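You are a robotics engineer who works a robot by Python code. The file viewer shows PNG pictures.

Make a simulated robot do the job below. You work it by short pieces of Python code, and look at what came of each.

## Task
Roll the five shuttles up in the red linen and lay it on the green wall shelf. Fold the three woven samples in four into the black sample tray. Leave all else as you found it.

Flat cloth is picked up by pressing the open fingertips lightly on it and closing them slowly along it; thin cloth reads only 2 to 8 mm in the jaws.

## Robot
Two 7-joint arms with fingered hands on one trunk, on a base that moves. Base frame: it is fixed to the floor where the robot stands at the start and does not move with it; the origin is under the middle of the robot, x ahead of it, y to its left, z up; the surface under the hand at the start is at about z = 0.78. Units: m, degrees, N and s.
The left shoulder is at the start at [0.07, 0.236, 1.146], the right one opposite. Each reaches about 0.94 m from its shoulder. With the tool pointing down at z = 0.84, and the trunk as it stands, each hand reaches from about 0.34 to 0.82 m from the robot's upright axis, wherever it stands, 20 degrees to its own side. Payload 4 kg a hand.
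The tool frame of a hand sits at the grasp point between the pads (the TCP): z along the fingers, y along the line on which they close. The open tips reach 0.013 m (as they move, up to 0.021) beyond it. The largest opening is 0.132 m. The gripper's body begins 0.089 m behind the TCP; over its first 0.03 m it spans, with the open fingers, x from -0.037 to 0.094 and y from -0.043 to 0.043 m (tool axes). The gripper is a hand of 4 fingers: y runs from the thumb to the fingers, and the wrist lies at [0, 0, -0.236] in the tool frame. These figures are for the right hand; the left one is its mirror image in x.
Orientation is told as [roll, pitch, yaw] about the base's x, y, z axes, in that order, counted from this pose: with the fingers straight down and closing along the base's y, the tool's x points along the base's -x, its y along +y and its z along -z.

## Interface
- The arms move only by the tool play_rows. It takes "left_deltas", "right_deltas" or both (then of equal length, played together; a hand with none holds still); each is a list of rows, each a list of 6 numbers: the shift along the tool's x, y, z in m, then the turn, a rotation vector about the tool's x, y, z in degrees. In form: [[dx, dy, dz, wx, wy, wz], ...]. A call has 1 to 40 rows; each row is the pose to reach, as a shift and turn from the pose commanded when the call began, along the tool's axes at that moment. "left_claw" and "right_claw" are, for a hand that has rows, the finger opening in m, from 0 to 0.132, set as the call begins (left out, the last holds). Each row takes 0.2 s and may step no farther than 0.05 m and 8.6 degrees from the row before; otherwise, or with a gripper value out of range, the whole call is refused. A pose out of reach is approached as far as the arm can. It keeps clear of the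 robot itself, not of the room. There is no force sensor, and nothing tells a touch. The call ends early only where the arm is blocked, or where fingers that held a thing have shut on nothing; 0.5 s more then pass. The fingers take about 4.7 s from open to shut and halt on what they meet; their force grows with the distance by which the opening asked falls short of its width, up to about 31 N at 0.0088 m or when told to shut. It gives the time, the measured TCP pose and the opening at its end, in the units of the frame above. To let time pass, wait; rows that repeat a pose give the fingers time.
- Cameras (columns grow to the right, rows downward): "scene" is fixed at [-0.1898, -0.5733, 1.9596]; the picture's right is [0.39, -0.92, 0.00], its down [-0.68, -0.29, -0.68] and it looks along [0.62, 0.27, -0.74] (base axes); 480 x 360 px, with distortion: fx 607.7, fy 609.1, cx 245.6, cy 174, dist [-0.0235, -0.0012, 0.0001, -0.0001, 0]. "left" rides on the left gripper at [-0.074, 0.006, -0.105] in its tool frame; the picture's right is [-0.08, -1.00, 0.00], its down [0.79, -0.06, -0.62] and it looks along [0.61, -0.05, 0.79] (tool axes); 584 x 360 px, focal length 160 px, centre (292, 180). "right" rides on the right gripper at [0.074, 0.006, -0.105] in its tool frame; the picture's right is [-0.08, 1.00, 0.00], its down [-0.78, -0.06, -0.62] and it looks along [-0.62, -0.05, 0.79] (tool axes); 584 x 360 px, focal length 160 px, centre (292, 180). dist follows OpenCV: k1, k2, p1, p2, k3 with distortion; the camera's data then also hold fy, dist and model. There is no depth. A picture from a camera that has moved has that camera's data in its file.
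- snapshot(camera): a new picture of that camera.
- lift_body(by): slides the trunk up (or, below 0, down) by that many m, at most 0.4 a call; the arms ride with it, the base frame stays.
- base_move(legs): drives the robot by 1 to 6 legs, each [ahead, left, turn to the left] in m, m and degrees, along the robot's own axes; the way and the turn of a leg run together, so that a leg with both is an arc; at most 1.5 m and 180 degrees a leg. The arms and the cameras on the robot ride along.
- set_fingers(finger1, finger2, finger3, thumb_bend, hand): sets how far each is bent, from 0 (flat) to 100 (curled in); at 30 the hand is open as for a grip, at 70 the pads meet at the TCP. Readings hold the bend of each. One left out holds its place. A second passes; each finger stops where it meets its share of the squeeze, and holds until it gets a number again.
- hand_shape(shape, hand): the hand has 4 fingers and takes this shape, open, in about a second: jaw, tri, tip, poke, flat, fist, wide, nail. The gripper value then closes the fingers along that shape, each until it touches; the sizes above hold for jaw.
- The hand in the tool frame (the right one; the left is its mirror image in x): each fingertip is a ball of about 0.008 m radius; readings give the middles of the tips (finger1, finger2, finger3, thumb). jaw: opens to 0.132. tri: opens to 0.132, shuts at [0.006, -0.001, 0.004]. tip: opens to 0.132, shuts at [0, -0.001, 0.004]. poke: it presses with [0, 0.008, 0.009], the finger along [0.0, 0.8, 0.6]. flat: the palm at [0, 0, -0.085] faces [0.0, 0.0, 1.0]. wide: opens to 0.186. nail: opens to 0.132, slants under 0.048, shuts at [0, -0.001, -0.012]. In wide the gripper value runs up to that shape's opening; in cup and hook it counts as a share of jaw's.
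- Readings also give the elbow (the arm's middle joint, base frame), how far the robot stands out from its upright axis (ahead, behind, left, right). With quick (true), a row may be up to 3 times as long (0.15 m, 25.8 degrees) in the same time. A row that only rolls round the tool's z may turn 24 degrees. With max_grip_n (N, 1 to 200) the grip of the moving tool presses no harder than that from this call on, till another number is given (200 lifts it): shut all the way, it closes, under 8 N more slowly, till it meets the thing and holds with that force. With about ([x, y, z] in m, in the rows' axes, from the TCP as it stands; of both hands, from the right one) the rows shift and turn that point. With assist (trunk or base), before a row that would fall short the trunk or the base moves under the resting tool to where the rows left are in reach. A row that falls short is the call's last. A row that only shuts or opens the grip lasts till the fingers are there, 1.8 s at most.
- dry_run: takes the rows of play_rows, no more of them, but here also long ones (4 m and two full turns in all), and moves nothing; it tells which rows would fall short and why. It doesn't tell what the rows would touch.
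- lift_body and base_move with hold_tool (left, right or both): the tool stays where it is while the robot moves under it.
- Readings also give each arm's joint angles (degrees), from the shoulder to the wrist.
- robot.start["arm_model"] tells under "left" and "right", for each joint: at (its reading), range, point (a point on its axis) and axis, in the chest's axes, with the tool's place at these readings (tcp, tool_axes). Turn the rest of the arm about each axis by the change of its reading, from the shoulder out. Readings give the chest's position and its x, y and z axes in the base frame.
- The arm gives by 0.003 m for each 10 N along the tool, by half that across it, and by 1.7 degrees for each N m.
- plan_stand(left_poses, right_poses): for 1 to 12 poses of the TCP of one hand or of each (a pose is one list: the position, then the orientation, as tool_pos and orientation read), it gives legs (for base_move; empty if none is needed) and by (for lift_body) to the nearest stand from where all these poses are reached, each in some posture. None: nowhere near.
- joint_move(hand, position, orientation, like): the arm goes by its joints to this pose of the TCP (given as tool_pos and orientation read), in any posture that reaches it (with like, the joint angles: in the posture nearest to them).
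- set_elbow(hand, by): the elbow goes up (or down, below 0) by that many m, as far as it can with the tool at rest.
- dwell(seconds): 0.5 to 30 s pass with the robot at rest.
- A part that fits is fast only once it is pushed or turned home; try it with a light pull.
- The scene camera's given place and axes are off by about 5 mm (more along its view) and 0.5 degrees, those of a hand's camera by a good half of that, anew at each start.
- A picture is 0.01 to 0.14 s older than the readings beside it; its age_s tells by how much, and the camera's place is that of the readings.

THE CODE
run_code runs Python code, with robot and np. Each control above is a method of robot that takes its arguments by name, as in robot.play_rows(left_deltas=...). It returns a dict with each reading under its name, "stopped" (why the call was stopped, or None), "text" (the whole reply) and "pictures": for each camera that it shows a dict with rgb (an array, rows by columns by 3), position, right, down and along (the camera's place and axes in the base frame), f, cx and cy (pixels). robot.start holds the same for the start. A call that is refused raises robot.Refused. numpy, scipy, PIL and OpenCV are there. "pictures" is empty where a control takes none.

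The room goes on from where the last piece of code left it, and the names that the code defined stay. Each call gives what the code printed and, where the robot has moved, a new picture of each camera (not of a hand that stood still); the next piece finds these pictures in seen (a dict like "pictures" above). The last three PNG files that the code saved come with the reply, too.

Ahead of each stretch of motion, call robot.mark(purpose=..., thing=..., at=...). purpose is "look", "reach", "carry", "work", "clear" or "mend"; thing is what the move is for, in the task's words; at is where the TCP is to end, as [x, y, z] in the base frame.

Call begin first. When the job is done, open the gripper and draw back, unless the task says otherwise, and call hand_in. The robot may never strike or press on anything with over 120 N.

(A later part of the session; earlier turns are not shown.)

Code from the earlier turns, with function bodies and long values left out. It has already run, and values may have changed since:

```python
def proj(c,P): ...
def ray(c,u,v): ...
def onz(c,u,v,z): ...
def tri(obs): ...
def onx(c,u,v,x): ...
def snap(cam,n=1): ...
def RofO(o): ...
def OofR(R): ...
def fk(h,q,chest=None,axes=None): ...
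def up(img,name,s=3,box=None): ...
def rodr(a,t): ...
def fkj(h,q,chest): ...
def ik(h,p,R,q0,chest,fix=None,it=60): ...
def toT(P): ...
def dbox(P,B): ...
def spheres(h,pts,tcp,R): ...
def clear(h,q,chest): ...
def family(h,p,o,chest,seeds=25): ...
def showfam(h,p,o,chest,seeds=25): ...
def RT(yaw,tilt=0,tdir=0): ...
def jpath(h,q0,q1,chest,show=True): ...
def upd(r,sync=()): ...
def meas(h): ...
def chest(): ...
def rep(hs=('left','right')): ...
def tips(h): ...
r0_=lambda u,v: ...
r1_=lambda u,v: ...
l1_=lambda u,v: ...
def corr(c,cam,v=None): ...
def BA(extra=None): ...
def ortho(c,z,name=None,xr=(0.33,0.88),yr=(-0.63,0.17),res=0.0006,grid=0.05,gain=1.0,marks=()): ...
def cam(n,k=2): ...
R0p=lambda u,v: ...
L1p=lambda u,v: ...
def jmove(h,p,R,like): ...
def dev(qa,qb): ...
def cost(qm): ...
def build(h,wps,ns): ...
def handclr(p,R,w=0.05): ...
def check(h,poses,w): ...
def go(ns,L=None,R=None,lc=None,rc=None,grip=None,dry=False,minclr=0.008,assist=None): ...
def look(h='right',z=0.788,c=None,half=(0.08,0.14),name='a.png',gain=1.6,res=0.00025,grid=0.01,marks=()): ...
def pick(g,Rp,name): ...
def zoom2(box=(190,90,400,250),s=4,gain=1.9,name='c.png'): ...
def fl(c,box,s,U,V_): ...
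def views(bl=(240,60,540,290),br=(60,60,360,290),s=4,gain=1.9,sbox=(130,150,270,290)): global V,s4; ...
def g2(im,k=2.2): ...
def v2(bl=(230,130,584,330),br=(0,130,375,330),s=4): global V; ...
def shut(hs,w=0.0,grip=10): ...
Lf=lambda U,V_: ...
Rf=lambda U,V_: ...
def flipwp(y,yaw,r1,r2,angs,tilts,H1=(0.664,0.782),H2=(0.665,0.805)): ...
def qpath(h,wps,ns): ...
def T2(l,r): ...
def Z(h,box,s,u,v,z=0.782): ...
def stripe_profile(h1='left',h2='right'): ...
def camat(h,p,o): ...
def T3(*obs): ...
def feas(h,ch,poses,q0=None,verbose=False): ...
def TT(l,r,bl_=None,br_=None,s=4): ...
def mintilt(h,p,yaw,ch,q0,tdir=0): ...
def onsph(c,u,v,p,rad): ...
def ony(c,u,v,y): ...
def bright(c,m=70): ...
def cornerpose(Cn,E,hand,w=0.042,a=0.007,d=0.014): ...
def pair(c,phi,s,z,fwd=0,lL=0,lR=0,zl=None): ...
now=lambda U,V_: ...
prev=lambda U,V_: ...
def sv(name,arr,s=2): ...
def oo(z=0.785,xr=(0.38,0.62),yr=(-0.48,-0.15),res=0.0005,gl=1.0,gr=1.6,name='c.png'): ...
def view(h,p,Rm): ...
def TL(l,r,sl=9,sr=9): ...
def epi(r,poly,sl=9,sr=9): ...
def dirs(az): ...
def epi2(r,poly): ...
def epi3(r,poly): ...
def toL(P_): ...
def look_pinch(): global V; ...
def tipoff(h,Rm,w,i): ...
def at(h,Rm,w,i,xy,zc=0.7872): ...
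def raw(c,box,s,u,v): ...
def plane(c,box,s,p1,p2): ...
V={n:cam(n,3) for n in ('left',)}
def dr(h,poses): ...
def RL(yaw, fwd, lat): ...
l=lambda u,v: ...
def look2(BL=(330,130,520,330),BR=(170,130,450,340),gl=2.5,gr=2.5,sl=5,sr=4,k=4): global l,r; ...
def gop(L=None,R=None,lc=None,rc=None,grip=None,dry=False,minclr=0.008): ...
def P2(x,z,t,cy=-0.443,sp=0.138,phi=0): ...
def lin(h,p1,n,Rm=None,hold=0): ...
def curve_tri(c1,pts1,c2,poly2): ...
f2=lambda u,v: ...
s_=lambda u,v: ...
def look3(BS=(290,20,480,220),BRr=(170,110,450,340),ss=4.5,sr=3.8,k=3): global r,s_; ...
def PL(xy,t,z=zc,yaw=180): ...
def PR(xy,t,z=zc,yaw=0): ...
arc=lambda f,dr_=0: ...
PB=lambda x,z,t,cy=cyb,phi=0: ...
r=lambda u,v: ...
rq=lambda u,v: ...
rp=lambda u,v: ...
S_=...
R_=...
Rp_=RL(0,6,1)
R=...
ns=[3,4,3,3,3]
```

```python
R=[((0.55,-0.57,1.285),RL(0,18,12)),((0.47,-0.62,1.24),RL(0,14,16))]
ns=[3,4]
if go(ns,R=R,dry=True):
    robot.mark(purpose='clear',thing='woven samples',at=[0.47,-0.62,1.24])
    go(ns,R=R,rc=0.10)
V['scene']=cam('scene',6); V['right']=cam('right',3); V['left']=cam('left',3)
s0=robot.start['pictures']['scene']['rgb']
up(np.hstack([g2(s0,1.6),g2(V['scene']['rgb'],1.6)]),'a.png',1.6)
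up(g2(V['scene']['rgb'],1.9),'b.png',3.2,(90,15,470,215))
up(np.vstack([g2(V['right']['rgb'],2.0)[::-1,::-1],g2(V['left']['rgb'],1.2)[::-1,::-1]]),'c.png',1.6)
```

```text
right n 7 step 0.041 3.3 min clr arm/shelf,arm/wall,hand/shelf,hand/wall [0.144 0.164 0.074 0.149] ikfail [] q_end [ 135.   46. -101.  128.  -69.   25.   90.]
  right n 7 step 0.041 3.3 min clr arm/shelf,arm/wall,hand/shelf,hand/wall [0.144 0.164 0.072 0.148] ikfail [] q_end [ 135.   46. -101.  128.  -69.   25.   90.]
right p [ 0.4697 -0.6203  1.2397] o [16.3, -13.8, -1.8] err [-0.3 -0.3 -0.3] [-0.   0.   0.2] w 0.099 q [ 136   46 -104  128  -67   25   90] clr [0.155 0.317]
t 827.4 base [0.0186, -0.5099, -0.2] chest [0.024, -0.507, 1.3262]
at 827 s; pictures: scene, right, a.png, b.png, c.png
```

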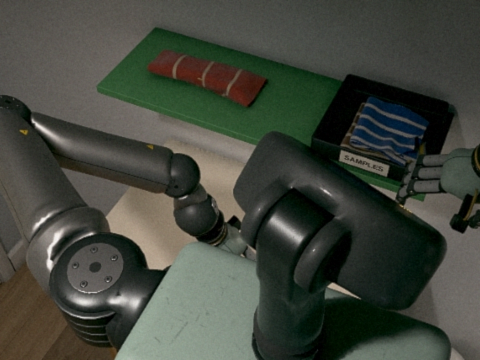

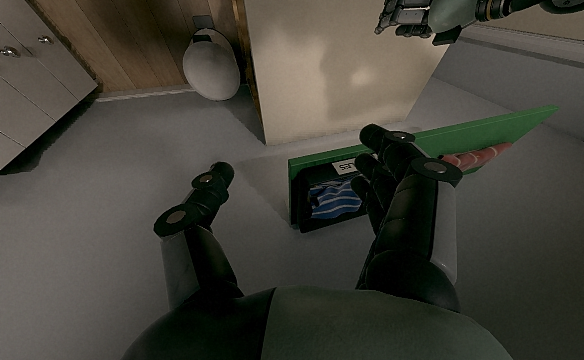

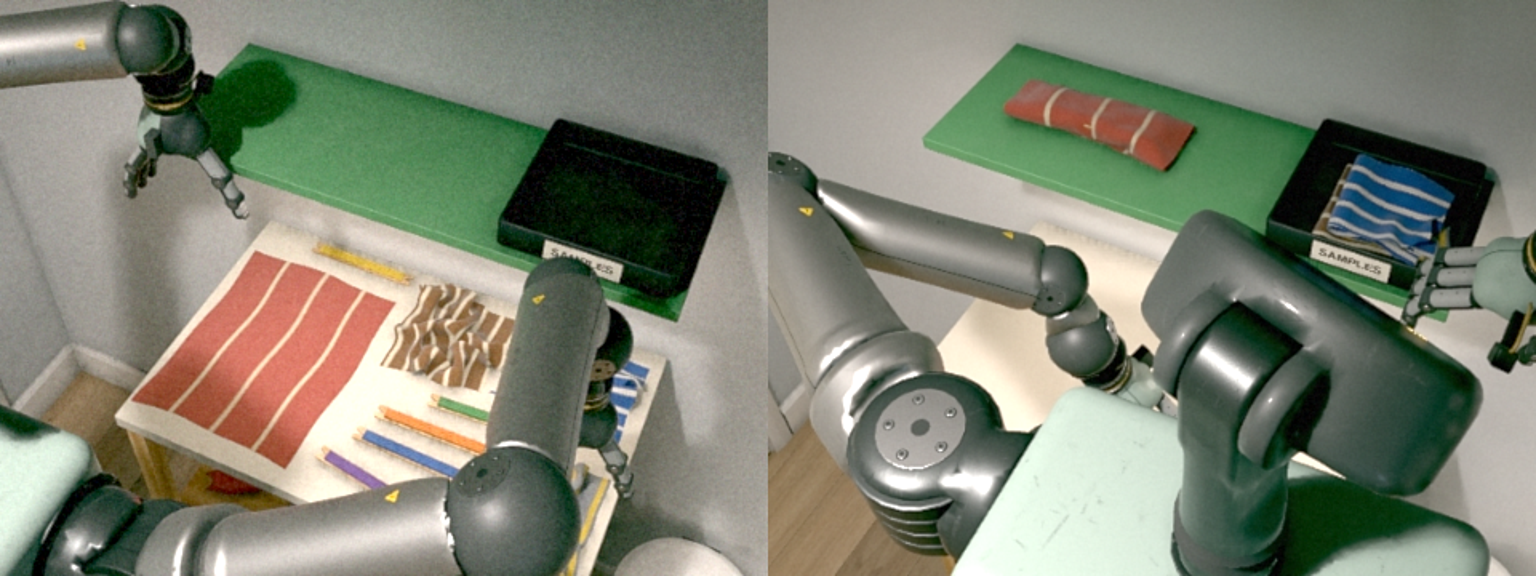

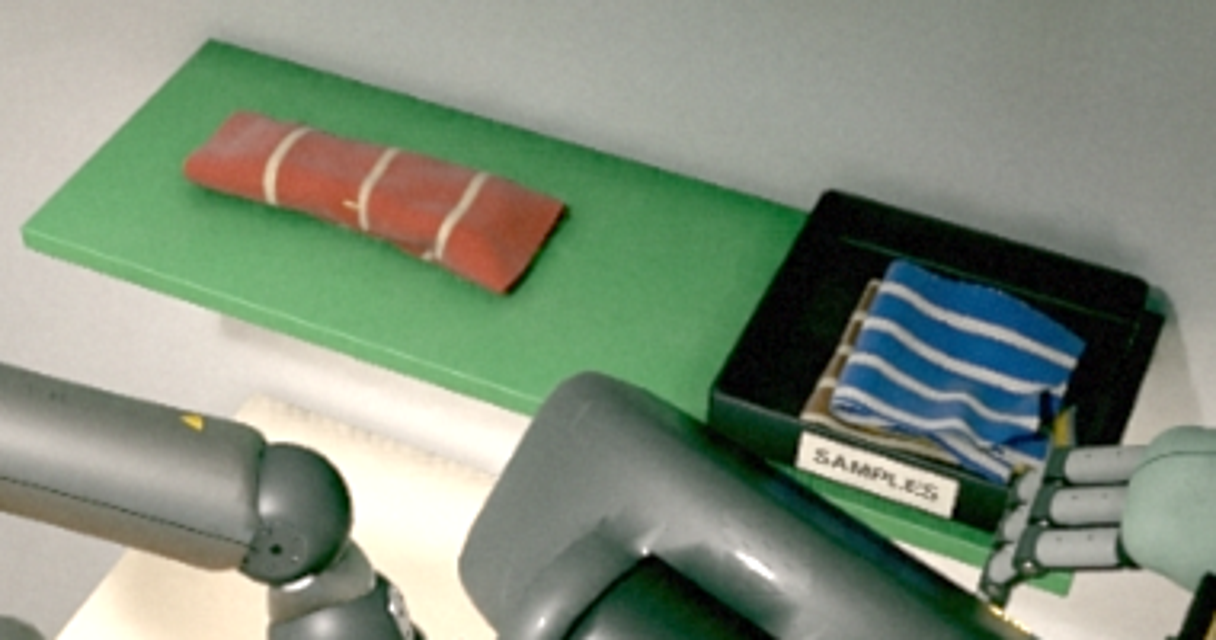

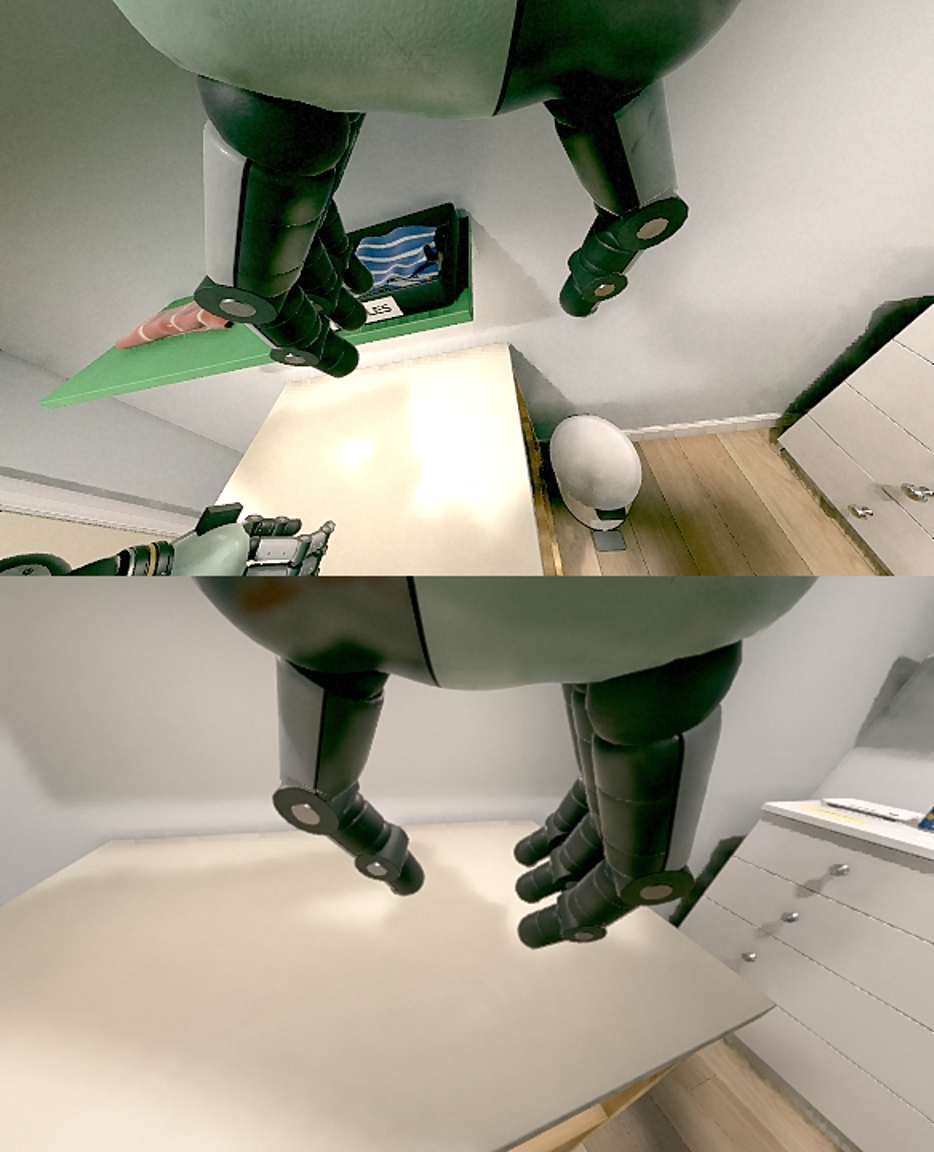

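Request:
hand_in()

```text
Handed in.
```

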